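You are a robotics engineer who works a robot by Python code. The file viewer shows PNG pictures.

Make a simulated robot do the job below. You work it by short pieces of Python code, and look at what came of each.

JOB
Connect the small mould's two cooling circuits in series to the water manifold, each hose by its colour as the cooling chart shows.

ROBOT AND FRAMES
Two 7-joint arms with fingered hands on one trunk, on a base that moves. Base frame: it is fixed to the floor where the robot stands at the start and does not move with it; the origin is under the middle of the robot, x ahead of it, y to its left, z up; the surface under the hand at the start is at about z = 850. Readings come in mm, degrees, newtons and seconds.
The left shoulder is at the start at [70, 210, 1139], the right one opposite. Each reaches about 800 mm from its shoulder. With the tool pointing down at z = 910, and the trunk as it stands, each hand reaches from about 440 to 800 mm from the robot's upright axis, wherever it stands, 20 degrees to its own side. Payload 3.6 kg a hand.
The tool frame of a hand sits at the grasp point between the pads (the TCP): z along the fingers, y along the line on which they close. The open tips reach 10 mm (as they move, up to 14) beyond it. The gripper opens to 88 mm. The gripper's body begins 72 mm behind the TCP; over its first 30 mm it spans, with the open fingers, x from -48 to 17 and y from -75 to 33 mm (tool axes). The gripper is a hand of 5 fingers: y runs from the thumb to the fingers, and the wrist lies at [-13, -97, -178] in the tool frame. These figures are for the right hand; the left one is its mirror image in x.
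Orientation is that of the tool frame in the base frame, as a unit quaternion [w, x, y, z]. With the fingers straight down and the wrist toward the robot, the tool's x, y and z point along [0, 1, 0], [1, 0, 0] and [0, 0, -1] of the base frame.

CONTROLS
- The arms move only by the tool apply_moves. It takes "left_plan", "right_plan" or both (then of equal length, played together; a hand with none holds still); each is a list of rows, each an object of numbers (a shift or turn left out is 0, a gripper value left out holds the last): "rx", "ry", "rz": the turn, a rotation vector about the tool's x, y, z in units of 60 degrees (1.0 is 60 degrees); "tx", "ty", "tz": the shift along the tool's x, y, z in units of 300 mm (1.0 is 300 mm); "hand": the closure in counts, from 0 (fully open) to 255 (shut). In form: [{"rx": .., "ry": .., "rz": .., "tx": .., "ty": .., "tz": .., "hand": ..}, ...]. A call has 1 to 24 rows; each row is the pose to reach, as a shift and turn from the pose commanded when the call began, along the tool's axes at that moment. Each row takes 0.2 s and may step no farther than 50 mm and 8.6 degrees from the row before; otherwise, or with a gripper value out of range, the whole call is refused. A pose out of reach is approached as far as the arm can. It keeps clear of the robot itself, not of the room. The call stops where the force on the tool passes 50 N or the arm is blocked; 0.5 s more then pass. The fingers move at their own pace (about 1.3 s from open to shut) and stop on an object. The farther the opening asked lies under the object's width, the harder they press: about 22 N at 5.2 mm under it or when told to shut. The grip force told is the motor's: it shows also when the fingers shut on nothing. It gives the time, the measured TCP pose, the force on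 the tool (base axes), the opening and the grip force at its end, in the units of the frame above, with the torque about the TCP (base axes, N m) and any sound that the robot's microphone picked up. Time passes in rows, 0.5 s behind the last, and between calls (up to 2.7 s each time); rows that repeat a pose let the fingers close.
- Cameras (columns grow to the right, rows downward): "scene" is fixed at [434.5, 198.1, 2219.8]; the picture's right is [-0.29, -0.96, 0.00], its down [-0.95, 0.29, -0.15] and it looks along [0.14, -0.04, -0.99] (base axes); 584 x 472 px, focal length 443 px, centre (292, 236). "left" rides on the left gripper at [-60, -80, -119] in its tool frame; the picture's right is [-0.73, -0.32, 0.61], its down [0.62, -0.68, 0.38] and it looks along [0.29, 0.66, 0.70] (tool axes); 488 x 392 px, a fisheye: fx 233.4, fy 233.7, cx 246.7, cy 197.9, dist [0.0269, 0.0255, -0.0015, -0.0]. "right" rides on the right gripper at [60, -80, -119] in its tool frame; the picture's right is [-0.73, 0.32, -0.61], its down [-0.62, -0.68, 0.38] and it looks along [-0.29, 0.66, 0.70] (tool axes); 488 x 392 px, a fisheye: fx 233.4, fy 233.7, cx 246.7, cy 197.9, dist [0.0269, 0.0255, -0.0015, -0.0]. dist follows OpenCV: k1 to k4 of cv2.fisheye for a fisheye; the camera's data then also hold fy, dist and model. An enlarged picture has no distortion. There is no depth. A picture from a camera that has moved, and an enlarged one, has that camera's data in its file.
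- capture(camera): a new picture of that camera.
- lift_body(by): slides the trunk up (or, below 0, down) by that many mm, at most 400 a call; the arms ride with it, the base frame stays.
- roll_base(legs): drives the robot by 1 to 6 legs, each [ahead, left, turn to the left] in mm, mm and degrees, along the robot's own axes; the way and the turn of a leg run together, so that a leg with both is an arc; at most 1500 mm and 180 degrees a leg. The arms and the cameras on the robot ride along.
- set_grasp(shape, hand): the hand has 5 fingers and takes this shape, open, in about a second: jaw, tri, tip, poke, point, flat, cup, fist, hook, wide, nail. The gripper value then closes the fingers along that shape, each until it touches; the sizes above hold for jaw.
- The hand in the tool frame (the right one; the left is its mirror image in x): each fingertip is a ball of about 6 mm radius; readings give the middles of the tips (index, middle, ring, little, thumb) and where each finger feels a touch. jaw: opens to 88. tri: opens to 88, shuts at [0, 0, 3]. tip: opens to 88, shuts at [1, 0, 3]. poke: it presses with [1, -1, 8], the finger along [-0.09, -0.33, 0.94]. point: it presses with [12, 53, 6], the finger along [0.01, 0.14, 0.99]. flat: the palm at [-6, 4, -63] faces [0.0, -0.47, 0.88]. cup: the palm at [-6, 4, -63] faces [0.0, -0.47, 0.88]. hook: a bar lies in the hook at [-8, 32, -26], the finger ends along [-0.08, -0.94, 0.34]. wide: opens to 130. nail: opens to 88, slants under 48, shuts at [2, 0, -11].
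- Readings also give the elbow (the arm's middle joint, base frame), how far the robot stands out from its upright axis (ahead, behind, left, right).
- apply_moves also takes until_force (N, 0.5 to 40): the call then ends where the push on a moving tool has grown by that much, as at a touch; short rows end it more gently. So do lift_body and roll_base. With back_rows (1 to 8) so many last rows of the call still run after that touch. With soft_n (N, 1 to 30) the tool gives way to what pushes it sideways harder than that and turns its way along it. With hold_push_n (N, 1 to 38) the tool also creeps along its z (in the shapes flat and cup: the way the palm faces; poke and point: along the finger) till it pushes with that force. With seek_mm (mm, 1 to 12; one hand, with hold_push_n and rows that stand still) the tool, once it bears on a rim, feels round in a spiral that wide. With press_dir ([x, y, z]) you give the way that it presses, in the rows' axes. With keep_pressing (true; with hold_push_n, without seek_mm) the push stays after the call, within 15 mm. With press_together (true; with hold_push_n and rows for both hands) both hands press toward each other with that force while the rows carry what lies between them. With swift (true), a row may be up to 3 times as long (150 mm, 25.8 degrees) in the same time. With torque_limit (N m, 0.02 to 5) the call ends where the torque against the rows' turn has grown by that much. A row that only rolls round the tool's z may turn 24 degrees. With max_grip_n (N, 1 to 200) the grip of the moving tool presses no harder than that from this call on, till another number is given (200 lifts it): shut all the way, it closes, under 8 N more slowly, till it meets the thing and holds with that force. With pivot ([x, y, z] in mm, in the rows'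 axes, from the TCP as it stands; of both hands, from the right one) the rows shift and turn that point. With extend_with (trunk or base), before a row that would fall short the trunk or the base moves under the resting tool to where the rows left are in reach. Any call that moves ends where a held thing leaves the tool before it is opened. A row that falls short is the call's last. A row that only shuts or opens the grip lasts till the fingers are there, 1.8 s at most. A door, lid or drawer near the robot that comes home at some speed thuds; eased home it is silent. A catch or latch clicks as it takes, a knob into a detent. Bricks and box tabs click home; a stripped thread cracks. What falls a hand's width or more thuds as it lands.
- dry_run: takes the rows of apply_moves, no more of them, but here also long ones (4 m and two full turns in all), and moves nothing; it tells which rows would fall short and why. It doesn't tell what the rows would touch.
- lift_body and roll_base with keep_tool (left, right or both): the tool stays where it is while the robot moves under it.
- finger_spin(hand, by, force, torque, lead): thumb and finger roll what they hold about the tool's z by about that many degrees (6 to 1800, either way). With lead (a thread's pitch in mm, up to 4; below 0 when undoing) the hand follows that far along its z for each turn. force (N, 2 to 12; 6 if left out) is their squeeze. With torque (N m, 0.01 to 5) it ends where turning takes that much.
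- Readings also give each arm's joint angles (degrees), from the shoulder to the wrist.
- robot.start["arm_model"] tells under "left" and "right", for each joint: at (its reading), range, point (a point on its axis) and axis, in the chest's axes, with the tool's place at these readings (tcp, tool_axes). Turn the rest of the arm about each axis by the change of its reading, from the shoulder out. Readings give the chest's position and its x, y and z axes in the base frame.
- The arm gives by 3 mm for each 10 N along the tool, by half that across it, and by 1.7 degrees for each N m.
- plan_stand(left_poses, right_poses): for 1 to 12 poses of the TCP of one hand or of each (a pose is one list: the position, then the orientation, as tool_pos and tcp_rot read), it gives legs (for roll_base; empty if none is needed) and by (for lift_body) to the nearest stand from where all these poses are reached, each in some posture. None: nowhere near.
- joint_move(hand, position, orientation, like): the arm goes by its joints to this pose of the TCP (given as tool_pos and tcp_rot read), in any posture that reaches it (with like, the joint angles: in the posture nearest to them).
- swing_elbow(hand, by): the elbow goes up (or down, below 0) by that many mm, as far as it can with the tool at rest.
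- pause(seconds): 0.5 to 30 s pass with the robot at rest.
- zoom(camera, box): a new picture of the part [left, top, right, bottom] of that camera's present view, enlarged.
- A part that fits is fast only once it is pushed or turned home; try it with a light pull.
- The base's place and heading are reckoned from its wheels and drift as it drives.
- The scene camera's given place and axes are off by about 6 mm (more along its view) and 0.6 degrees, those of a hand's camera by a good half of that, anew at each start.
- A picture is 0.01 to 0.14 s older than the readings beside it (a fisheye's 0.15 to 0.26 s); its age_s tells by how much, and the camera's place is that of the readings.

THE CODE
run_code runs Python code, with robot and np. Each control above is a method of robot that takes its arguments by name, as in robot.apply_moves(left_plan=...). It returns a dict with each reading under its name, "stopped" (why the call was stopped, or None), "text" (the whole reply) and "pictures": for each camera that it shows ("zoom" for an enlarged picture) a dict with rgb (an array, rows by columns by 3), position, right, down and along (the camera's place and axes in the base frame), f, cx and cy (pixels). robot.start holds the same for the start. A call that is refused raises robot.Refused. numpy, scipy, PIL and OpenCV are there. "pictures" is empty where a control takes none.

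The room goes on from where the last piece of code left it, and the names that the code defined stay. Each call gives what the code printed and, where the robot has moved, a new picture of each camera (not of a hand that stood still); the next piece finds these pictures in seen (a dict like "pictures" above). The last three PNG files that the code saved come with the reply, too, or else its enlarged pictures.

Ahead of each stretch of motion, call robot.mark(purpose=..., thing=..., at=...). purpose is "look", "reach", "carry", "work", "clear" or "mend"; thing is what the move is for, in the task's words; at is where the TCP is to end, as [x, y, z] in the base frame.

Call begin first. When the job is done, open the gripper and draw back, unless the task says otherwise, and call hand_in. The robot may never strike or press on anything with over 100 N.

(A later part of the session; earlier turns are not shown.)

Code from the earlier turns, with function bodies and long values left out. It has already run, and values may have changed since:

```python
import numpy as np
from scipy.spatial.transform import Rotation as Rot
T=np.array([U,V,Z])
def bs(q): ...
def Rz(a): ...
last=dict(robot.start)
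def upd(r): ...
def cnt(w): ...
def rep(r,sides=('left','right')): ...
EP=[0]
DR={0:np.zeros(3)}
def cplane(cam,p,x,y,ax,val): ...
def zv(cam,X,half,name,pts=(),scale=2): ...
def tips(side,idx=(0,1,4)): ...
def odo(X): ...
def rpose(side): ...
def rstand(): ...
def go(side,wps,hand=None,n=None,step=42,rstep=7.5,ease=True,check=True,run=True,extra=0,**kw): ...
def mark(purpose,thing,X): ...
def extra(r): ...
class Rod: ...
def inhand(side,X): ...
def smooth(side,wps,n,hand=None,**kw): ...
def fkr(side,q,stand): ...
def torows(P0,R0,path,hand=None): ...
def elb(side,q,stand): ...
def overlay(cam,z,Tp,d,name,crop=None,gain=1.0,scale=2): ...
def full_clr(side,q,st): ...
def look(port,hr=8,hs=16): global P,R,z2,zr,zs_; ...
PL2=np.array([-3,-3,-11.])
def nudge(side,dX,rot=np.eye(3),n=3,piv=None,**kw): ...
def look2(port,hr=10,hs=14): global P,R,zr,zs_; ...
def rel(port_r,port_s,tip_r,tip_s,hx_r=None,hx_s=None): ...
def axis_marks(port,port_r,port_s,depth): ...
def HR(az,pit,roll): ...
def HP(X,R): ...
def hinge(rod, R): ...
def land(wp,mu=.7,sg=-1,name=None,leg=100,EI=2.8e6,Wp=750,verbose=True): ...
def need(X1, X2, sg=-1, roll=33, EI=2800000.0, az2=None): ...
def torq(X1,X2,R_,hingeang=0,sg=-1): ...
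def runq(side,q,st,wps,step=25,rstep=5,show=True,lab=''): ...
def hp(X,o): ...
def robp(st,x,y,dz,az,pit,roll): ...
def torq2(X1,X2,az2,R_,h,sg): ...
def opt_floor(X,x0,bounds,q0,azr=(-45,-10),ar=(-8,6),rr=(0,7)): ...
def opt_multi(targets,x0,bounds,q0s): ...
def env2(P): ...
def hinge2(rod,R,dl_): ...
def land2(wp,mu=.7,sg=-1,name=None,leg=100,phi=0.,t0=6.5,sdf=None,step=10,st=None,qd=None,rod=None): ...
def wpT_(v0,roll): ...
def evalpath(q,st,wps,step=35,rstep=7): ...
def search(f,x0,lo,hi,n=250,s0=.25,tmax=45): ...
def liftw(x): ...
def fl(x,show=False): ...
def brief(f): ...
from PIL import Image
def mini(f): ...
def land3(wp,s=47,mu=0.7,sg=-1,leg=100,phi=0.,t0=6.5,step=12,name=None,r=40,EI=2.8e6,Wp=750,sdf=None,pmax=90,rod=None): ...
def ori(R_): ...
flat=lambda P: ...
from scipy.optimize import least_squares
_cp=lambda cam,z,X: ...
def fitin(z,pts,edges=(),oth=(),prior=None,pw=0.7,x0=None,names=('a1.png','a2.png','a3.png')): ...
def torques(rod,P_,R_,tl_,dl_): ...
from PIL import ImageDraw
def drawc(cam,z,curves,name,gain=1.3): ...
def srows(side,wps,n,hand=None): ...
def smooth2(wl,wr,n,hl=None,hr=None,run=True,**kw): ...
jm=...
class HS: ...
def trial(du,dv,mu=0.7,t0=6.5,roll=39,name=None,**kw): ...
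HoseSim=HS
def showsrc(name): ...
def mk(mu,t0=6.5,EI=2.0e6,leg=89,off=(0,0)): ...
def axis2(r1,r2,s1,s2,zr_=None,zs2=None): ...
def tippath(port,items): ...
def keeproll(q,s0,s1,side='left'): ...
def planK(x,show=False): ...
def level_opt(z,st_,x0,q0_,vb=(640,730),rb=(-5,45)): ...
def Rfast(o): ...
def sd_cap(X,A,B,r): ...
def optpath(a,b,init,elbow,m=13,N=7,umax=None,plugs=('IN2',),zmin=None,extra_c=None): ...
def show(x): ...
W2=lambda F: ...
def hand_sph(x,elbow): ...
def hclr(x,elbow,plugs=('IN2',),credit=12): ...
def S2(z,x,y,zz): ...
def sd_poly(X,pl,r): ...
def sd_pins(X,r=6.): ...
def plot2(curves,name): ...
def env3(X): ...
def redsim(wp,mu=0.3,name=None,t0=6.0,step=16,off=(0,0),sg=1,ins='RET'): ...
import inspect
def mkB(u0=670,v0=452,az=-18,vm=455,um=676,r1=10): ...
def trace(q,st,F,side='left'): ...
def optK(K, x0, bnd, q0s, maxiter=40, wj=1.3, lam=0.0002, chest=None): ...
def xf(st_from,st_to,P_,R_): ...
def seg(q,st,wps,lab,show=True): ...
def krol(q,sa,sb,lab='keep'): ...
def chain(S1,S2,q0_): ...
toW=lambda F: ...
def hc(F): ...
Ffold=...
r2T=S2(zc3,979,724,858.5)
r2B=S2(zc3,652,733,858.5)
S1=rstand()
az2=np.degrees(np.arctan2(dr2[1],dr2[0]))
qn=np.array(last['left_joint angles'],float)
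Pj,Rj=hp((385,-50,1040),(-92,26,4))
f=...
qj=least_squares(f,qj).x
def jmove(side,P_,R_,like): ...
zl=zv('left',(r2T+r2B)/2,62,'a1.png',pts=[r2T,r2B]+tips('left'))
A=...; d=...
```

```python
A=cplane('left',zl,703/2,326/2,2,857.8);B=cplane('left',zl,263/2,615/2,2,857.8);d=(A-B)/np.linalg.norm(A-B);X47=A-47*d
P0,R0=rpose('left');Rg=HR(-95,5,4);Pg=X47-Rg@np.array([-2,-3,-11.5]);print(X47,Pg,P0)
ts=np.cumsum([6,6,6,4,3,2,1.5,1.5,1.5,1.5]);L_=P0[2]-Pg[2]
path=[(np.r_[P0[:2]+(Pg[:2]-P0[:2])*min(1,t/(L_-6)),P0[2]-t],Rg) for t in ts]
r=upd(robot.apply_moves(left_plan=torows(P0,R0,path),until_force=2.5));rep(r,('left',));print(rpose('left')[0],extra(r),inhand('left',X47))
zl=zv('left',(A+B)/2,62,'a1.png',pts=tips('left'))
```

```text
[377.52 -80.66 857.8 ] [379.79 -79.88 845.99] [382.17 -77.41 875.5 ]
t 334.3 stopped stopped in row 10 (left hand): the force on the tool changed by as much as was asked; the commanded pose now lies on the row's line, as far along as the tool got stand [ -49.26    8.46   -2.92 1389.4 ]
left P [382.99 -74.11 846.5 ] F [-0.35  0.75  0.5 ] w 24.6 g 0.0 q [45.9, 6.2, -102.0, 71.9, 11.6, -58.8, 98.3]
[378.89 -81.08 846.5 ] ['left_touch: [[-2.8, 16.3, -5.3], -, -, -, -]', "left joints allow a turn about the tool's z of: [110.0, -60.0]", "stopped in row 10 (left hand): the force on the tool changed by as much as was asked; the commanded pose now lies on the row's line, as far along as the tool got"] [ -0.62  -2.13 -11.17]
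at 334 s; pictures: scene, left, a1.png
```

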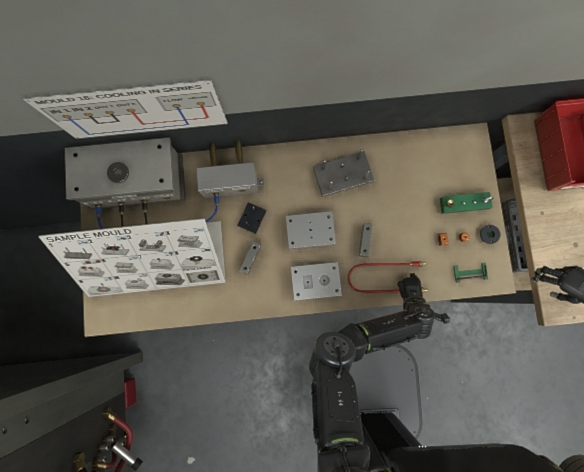

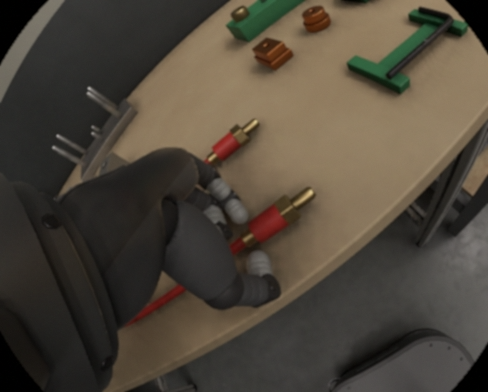

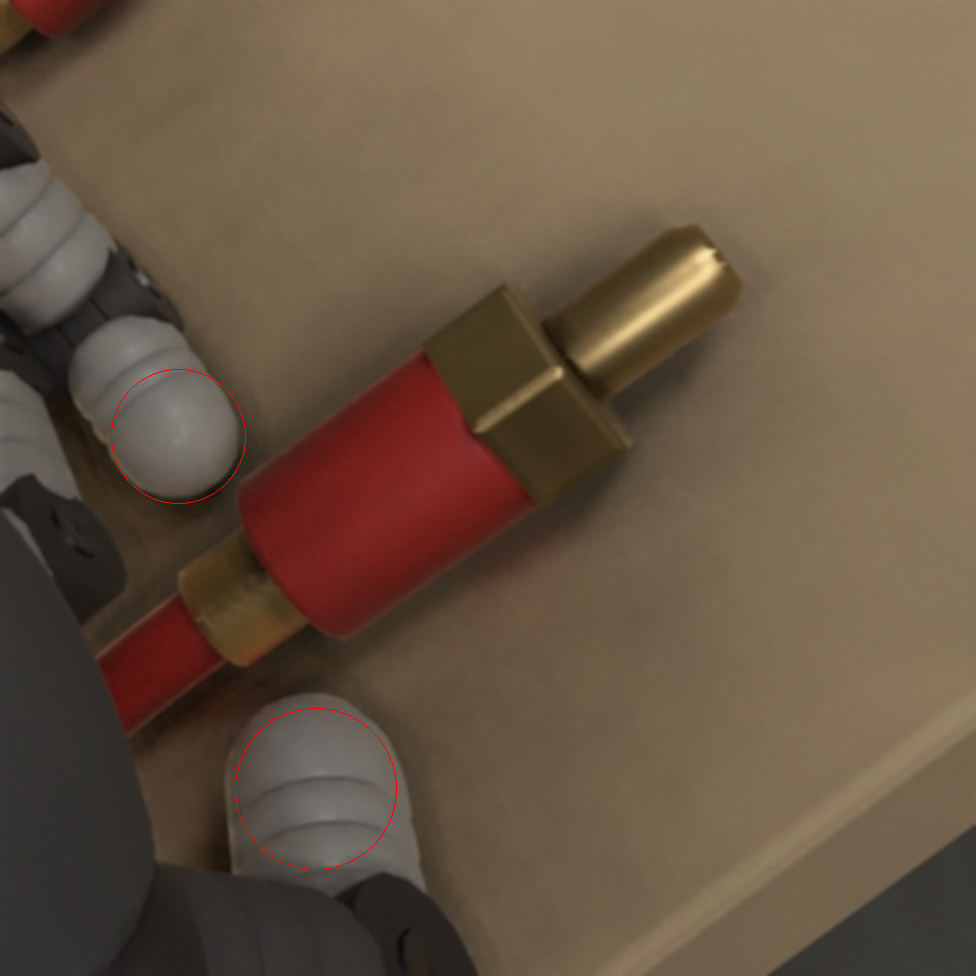

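```python
for zz in(857,858,859):
    A=cplane('left',zl,721/2,256/2,2,zz);B=cplane('left',zl,215/2,617/2,2,zz);d=(A-B)/np.linalg.norm(A-B);print(np.linalg.norm(A-B).round(1),np.degrees(np.arctan2(d[1],d[0])).round(1),inhand('left',(A-47*d+B+3*d)/2).round(1))
print(last['left_fingertips'])
```

```text
50.1 -95.0 [ -1.4   0.3 -10.5]
49.7 -95.0 [ -1.7  -0.3 -11.4]
49.3 -95.0 [ -2.   -1.  -12.3]
[[-1.6, 18.2, -10.6], [8.4, -3.0, -40.3], [21.1, -6.2, -47.3], [30.1, -6.2, -51.8], [-1.9, -18.7, -12.4]]
at 334 s; pictures: none, as the robot has not moved
```

```python
r=upd(robot.apply_moves(left_plan=[{'hand':255}],max_grip_n=7,hold_push_n=1.5));rep(r,('left',));print(rpose('left')[0],extra(r),last['left_fingertips'])
zl=zv('left',(A+B)/2,62,'a1.png',pts=tips('left'))
```

```text
t 336.2 stopped None stand [ -49.28    8.56   -2.92 1389.4 ]
left P [382.74 -73.86 846.1 ] F [ 0.16  0.23 -0.1 ] w 4.4 g 7.7 q [45.8, 6.3, -102.0, 71.8, 11.5, -58.8, 98.3]
[378.64 -80.82 846.1 ] ['left_touch: [[-2.7, 3.2, -10.6], -, -, -, [-3.0, -8.0, -12.1]]', "left joints allow a turn about the tool's z of: [110.0, -60.0]"] [[-2.7, 6.0, -9.8], [7.4, -3.4, -45.1], [20.8, -5.9, -51.2], [30.2, -7.6, -56.0], [-1.5, -10.9, -11.9]]
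at 336 s; pictures: scene, left, a1.png
```

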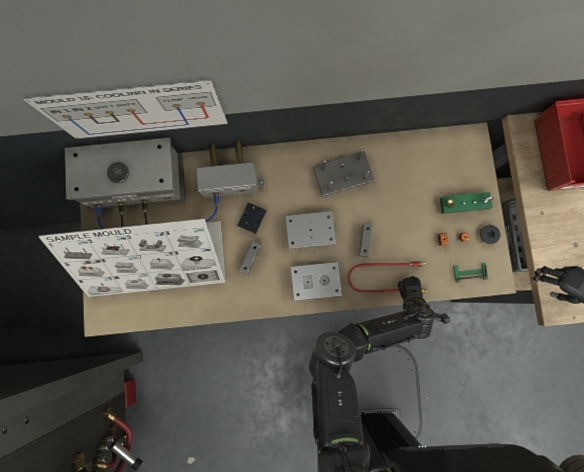

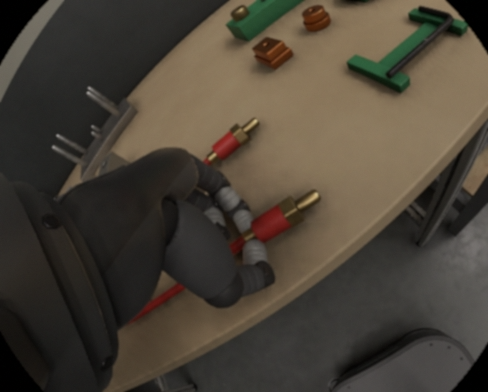

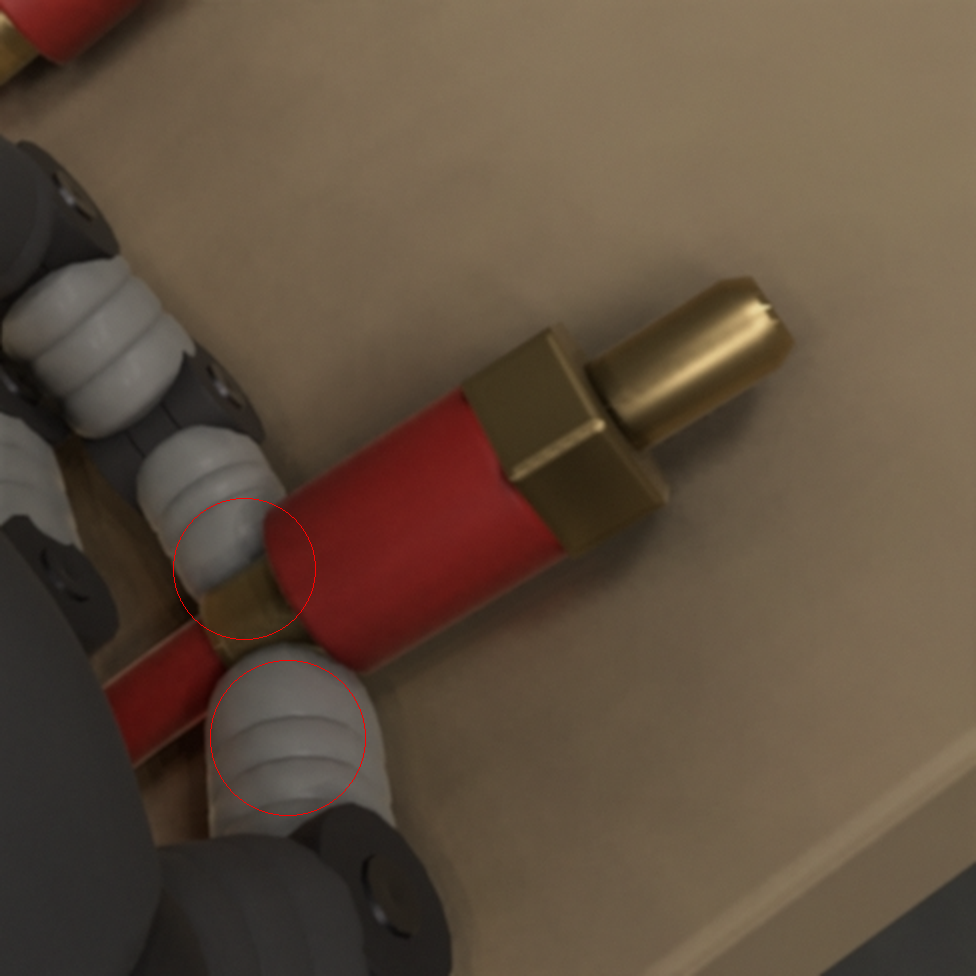

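```python
h=HoseSim(leg=146,mu=0.5,t0=6.0,sdf=env3,sg=1);print(vars(h.rod).keys(),vars(h).keys())
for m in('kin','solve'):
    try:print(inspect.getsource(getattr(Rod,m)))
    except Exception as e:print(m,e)
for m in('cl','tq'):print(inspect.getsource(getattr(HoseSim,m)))
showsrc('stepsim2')
```

```text
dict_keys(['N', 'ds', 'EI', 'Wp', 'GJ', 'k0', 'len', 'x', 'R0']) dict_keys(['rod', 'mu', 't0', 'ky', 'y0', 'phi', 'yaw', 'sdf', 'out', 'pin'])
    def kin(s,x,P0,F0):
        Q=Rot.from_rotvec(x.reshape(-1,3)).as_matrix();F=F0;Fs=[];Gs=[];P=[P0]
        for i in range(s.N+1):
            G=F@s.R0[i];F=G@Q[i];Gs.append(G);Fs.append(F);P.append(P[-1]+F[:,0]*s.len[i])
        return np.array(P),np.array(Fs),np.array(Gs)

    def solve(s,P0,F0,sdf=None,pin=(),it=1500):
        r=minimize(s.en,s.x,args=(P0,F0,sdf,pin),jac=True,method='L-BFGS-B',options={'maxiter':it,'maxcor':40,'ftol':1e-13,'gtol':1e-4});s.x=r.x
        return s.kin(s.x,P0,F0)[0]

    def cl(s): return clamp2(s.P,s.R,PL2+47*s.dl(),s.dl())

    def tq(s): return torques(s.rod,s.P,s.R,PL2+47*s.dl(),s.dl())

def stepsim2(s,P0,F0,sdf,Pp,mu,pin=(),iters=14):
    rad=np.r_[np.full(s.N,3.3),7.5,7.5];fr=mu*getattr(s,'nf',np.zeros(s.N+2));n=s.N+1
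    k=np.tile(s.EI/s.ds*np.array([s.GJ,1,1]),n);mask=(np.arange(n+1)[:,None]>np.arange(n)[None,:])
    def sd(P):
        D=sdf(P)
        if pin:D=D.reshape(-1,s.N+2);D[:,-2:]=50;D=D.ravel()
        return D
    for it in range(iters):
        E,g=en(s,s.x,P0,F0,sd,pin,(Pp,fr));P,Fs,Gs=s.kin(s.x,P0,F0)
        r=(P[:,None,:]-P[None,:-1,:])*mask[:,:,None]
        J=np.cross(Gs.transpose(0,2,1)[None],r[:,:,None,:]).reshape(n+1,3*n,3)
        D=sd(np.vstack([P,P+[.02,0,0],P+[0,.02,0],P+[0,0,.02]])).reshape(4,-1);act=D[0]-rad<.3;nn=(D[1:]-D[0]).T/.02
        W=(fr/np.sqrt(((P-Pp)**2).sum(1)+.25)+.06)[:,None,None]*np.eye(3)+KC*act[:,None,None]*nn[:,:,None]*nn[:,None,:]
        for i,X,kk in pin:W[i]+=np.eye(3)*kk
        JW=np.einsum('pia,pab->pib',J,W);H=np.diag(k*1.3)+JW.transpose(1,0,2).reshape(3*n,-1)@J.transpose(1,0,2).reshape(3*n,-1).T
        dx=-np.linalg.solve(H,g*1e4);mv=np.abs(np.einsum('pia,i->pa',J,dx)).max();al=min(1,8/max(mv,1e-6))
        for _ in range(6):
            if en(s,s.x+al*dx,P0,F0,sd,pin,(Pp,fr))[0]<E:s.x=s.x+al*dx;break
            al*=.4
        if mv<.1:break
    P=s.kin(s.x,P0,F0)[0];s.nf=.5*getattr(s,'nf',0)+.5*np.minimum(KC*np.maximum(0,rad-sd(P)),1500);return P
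at 336 s; pictures: none, as the robot has not moved
```

```python
def liftsim(F,mu=0.5,name='a1.png'):
    h=HoseSim(leg=146,mu=mu,t0=6.0,sdf=lambda X:X[:,2]-850.5,sg=1);h.P,h.R=hp((377.5,-80.7,858.5),(-95,5,4));h.phi=-5;h.yaw=-5;h.rod.x[:]=0
    h.Pp=h.rod.kin(h.rod.x,*h.cl())[0];[h.step(h.P,h.R,True) for _ in range(4)];print('init',h.Pp[-2].round(),h.Pp[len(h.Pp)//2].round())
    for f in F:
        h.run([(f[:3],f[3:])],step=16);print(f,'phi',round(h.phi),'yaw',round(h.yaw),'tq',np.round(h.tq(),1),'free',h.Pp[-2].round(),h.Pp[-1].round())
    im=Image.new('RGB',(1300,800),'white');d=ImageDraw.Draw(im)
    for i,X in enumerate(h.out[::2]):
        t=i/len(h.out)*2;c=(int(220*(1-t)),int(180*(1-t)),255)
        for f in(lambda p:((200-p[1])*1.5,(700-p[0])*1.5),lambda p:(700+(200-p[1])*1.2,790-(p[2]-840)*1.2)):d.line([f(p) for p in X[:-1]],fill=c);d.line([f(p) for p in X[-2:]],fill='red',width=2)
    im.save(name);return h
Fl=[(378,-79,880,-95,8,4),(380,-72,930,-95,22,4),(390,-58,1000,-95,38,4),(410,-40,1080,-95,50,4),(435,-30,1160,-93,58,4),(455,-25,1250,-90,62,5),(465,-20,1330,-86,64,6),(475,0,1400,-80,64,8)]
h=liftsim(Fl)
```

```text
init [457. -92. 856.] [459.  96. 854.]
(378, -79, 880, -95, 8, 4) phi -5 yaw -5 tq [-0.8  4.3 -0.3] free [457. -92. 856.] [ 448. -141.  857.]
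(380, -72, 930, -95, 22, 4) phi -5 yaw -5 tq [-0.2  3.5  0.2] free [457. -92. 856.] [ 448. -142.  857.]
(390, -58, 1000, -95, 38, 4) phi -5 yaw -5 tq [ 1.1  2.3 -0.6] free [457. -93. 857.] [ 447. -142.  857.]
(410, -40, 1080, -95, 50, 4) phi -5 yaw -4 tq [ 2.2  0.7 -2. ] free [456. -94. 857.] [ 449. -144.  857.]
(435, -30, 1160, -93, 58, 4) phi -5 yaw -4 tq [ 2.5 -1.2 -2.1] free [453. -95. 860.] [ 451. -145.  856.]
(455, -25, 1250, -90, 62, 5) phi -5 yaw -4 tq [ 3.3 -4.1 -1.2] free [ 453. -107.  888.] [ 452. -146.  856.]
(465, -20, 1330, -86, 64, 6) phi -2 yaw -4 tq [ 0.8 -5.  -0.8] free [470. -25. 922.] [471. -29. 873.]
(475, 0, 1400, -80, 64, 8) phi -2 yaw -4 tq [ 0.6 -4.2 -0.6] free [482.  17. 993.] [484.  17. 943.]
at 336 s; pictures: a1.png
```

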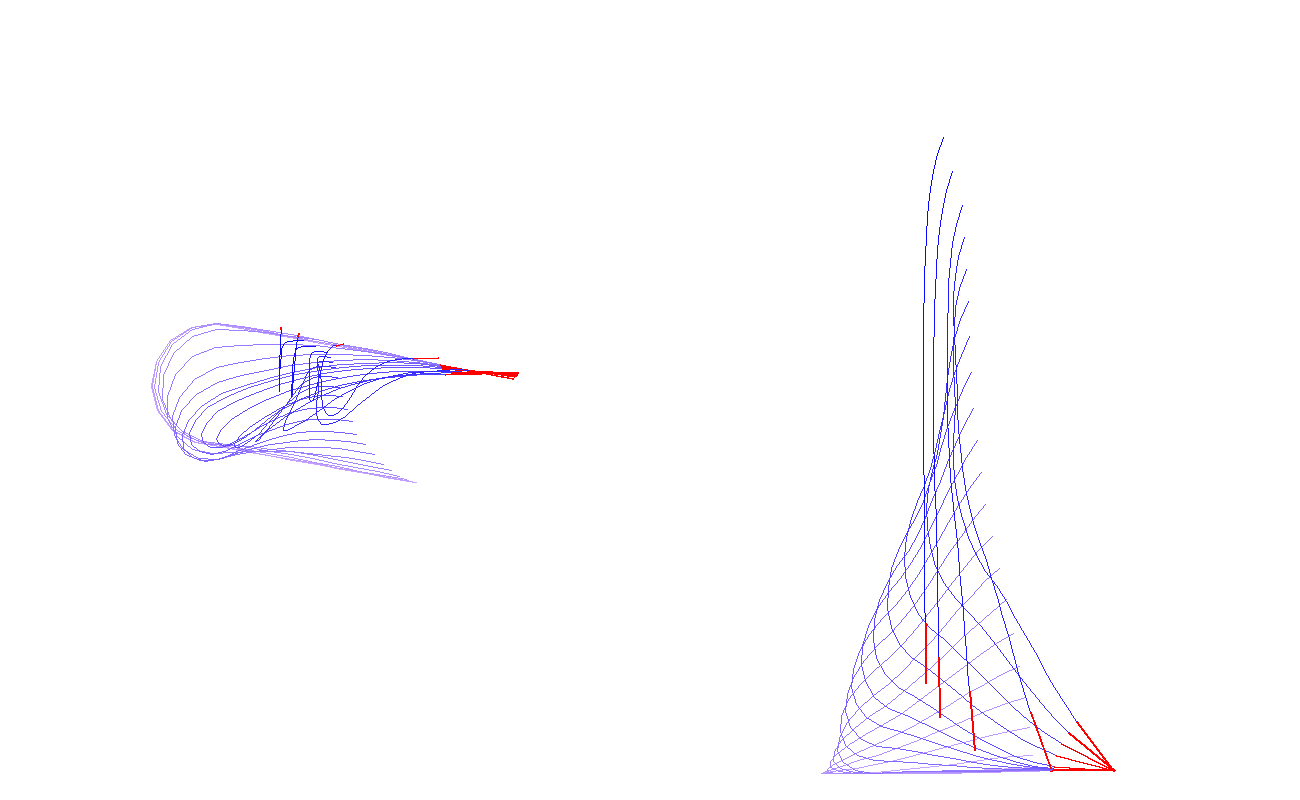

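```python
Fl=[(378,-80,880,-95,9,4),(380,-78,930,-95,24,4),(390,-78,1000,-95,40,4),(408,-88,1080,-95,50,4),(426,-108,1160,-94,58,4),(440,-135,1250,-92,64,5),(446,-150,1310,-90,66,6),(447,-150,1350,-88,67,6)]
h=liftsim(Fl,name='a1.png')
S1=rstand();q=seg(np.array(last['left_joint angles'],float),S1,W2(Fl),'lift')
Fs=[(460,-90,1395,-82,67,7),(495,60,1412,-66,67,8),(500,230,1412,-44,67,10),(442,405,1405,-20,67,12)]
q=seg(q,S1,W2(Fs),'swing')
rows=srows('left',W2(Fl),24);print(robot.dry_run(left_plan=rows)['text'].split('\n')[0], np.round([300*np.linalg.norm([a[k]-b[k] for k in('tx','ty','tz')]) for a,b in zip(rows[1:],rows[:-1])]),np.round([60*np.linalg.norm([a[k]-b[k] for k in('rx','ry','rz')]) for a,b in zip(rows[1:],rows[:-1])]))
```

```text
init [457. -92. 856.] [459.  96. 854.]
(378, -80, 880, -95, 9, 4) phi -5 yaw -5 tq [-0.8  4.5 -0.2] free [457. -92. 856.] [ 448. -141.  857.]
(380, -78, 930, -95, 24, 4) phi -5 yaw -5 tq [-0.3  3.9  0.2] free [457. -93. 856.] [ 448. -142.  857.]
(390, -78, 1000, -95, 40, 4) phi -5 yaw -4 tq [ 0.7  3.1 -1.8] free [457. -94. 856.] [ 448. -143.  857.]
(408, -88, 1080, -95, 50, 4) phi -5 yaw -4 tq [ 1.6  2.6 -3.1] free [456. -96. 857.] [ 451. -145.  857.]
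(426, -108, 1160, -94, 58, 4) phi -5 yaw -4 tq [ 1.6  1.6 -3.7] free [447. -99. 862.] [ 454. -148.  856.]
(440, -135, 1250, -92, 64, 5) phi -5 yaw -3 tq [ 0.9 -0.3 -3.7] free [ 443. -121.  894.] [ 456. -150.  856.]
(446, -150, 1310, -90, 66, 6) phi -5 yaw -4 tq [-0.3 -4.5 -1.2] free [ 454. -148.  907.] [ 456. -152.  857.]
(447, -150, 1350, -88, 67, 6) phi -5 yaw -4 tq [ 0.5 -4.6 -0.7] free [ 455. -140.  942.] [ 457. -141.  892.]
  lift     jm 24 card 317 mould 515 err 0.0 q [76, 24, -71, 110, 40, -47, 120] elb [ 318.  293. 1326.]
  swing    jm 16 card 294 mould 488 err 0.0 q [73, 107, -61, 128, 52, -43, 134] elb [ -11.  516. 1421.]
every row is in reach [ 6.  8.  9. 11. 12. 14. 21. 27. 34. 39. 44. 42. 40. 40. 34. 31. 26. 23.
 17. 11.  9.  6.  6.] [1. 2. 2. 3. 4. 5. 6. 6. 7. 5. 5. 4. 4. 3. 2. 2. 1. 1. 1. 1. 0. 0. 0.]
at 336 s; pictures: scene, a1.png
```

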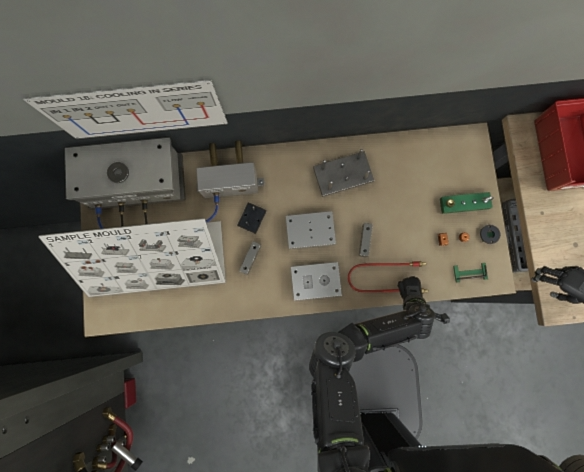

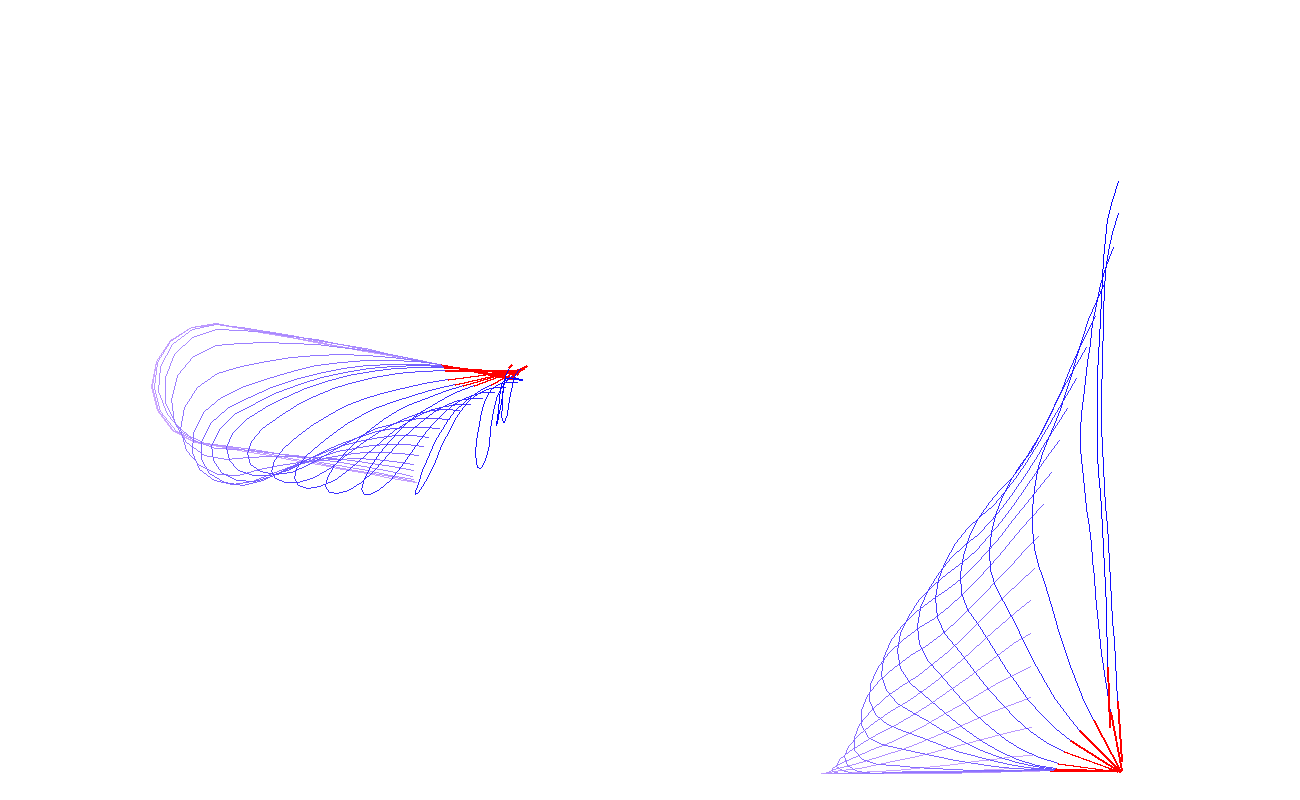

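```python
Fl=Fl[:6]+[(447,-152,1305,-90,66,6)]
mark('carry','red hose to RETURN',hp((700,404.7,900),(0,-4,38))[0])
smooth('left',W2(Fl),24)
P,R=rpose('left')
zl=zv('left',P+R@(PL2+[-22,0,0]),62,'a1.png',pts=tips('left'))
zr=zv('right',np.array([450,-140,900.]),70,'a2.png')
```

```text
t 341.5 stopped None stand [ -48.88   10.67   -2.92 1390.9 ]
left P [ 453.19 -154.38 1296.4 ] F [ 0.24  0.35 -0.5 ] w 4.4 g 7.4 q [70.7, 23.9, -73.1, 108.7, 37.1, -43.3, 117.3]
 room [ 448.5  -161.86 1296.4 ] ['left_touch: [[-3.2, 3.6, -11.4], -, -, -, [-2.1, -7.8, -11.3]]', "left joints allow a turn about the tool's z of: [140.0, -130.0]"]
at 342 s; pictures: scene, left, a1.png, a2.png
```

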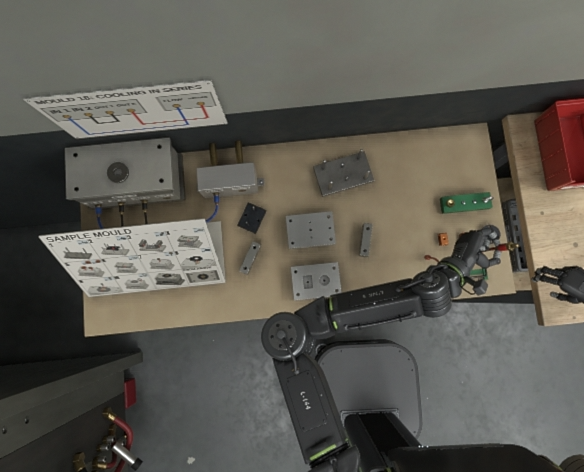

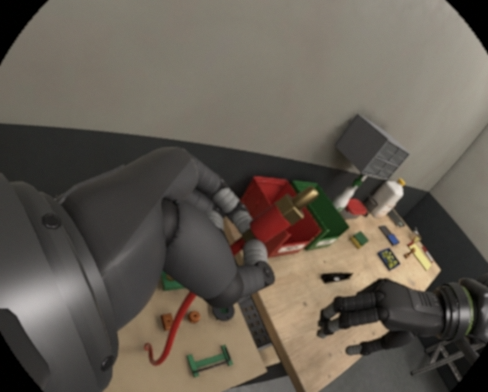

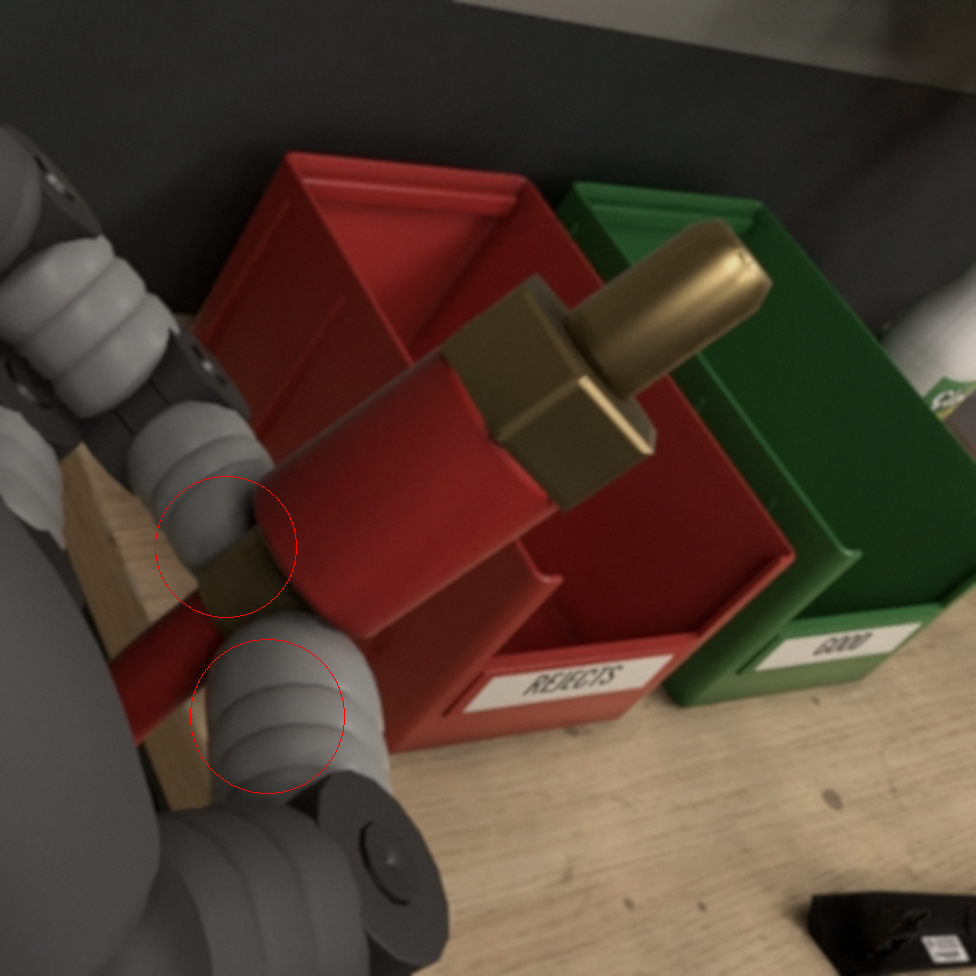

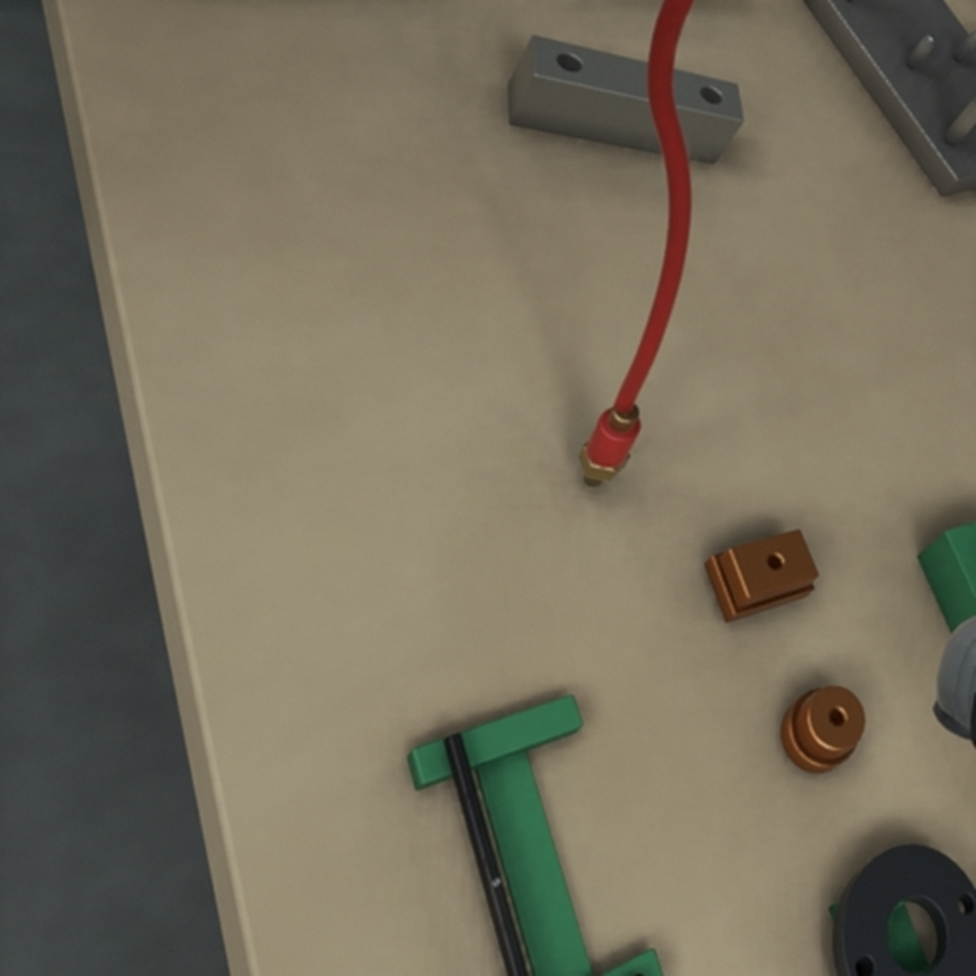

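```python
print(cplane('right',zr,592/2,482/2,2,853).round(1))
tl,dl=fitin(zl,[(0,748,252),(14,597,358),(42,312,558)],prior=PL2)
for mu in (0.25,0.4,0.7):
    h=HoseSim(leg=146,mu=mu,t0=6.0,sdf=lambda X:X[:,2]-850.5,sg=1);h.P,h.R=hp((377.5,-80.7,858.5),(-95,5,4));h.phi=-5;h.yaw=-5;h.rod.x[:]=0
    h.Pp=h.rod.kin(h.rod.x,*h.cl())[0];[h.step(h.P,h.R,True) for _ in range(4)];a=h.Pp[-1].copy();h.run(toW(Fl),step=16);print(mu,(h.Pp[-1]-a).round(),h.Pp[-1].round())
drawc('right',zr,[h.Pp],'a2.png')
```

```text
[ 472.9 -140.7  853. ]
s47 [ -4.8  -1.4 -11.4] yaw(+y) 2.8 nose-up -8.6 tip [-51.3   0.9  -4.4] cost 1.7 room az/pit [-86.7  56.9]
0.25 [ 22. -21.  -0.] [ 470. -162.  857.]
0.4 [ 10. -14.  -0.] [ 458. -155.  857.]
0.7 [  5. -10.  -0.] [ 453. -151.  857.]
at 342 s; pictures: a1.png, a2.png
```

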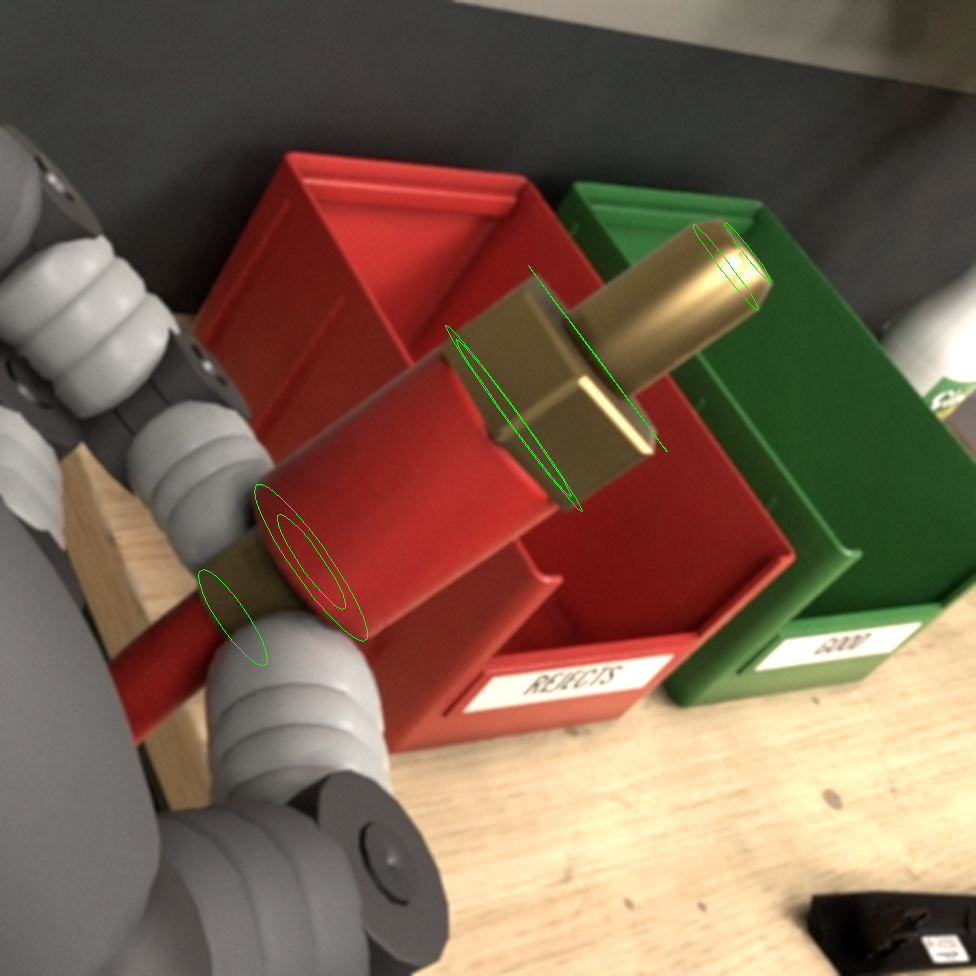

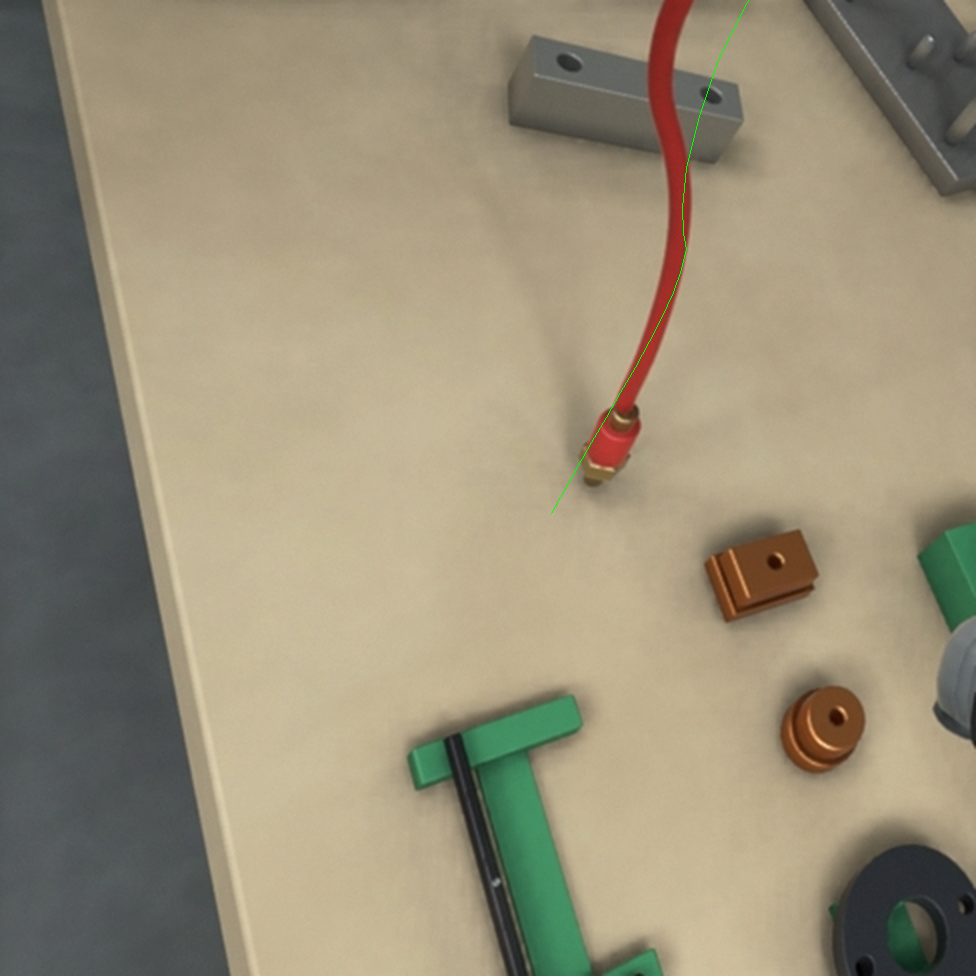

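```python
def rsim(F,mu,dro=-25,name=None,off=(0,0)):
    F=np.array(F,float).copy();F[:,5]+=dro;return redsim(toW(F),mu,name,off=off)
FC=[(655,436,1330,-18,64,12)]+Ffold[:-1]
for i,mu in enumerate((0.3,0.4,0.6)): h=rsim(FC,mu,name=f'a{i+1}.png')
```

```text
mu 0.3 hang [640. 454. 872.] tilt 6 (az -4 pit -5) phi 0 yaw -4 free barb [634. 506. 856.] az 22 | after [628. 506. 856.] 19 pin min 1.7
mu 0.4 hang [640. 454. 872.] tilt 8 (az -4 pit -7) phi -2 yaw -3 free barb [618. 483. 856.] az 12 | after [622. 488. 856.] 7 pin min 2.0
mu 0.6 hang [640. 454. 872.] tilt 6 (az -4 pit -5) phi 0 yaw -4 free barb [606. 480. 856.] az -7 | after [609. 480. 856.] -3 pin min 1.8
at 342 s; pictures: a1.png, a2.png, a3.png
```

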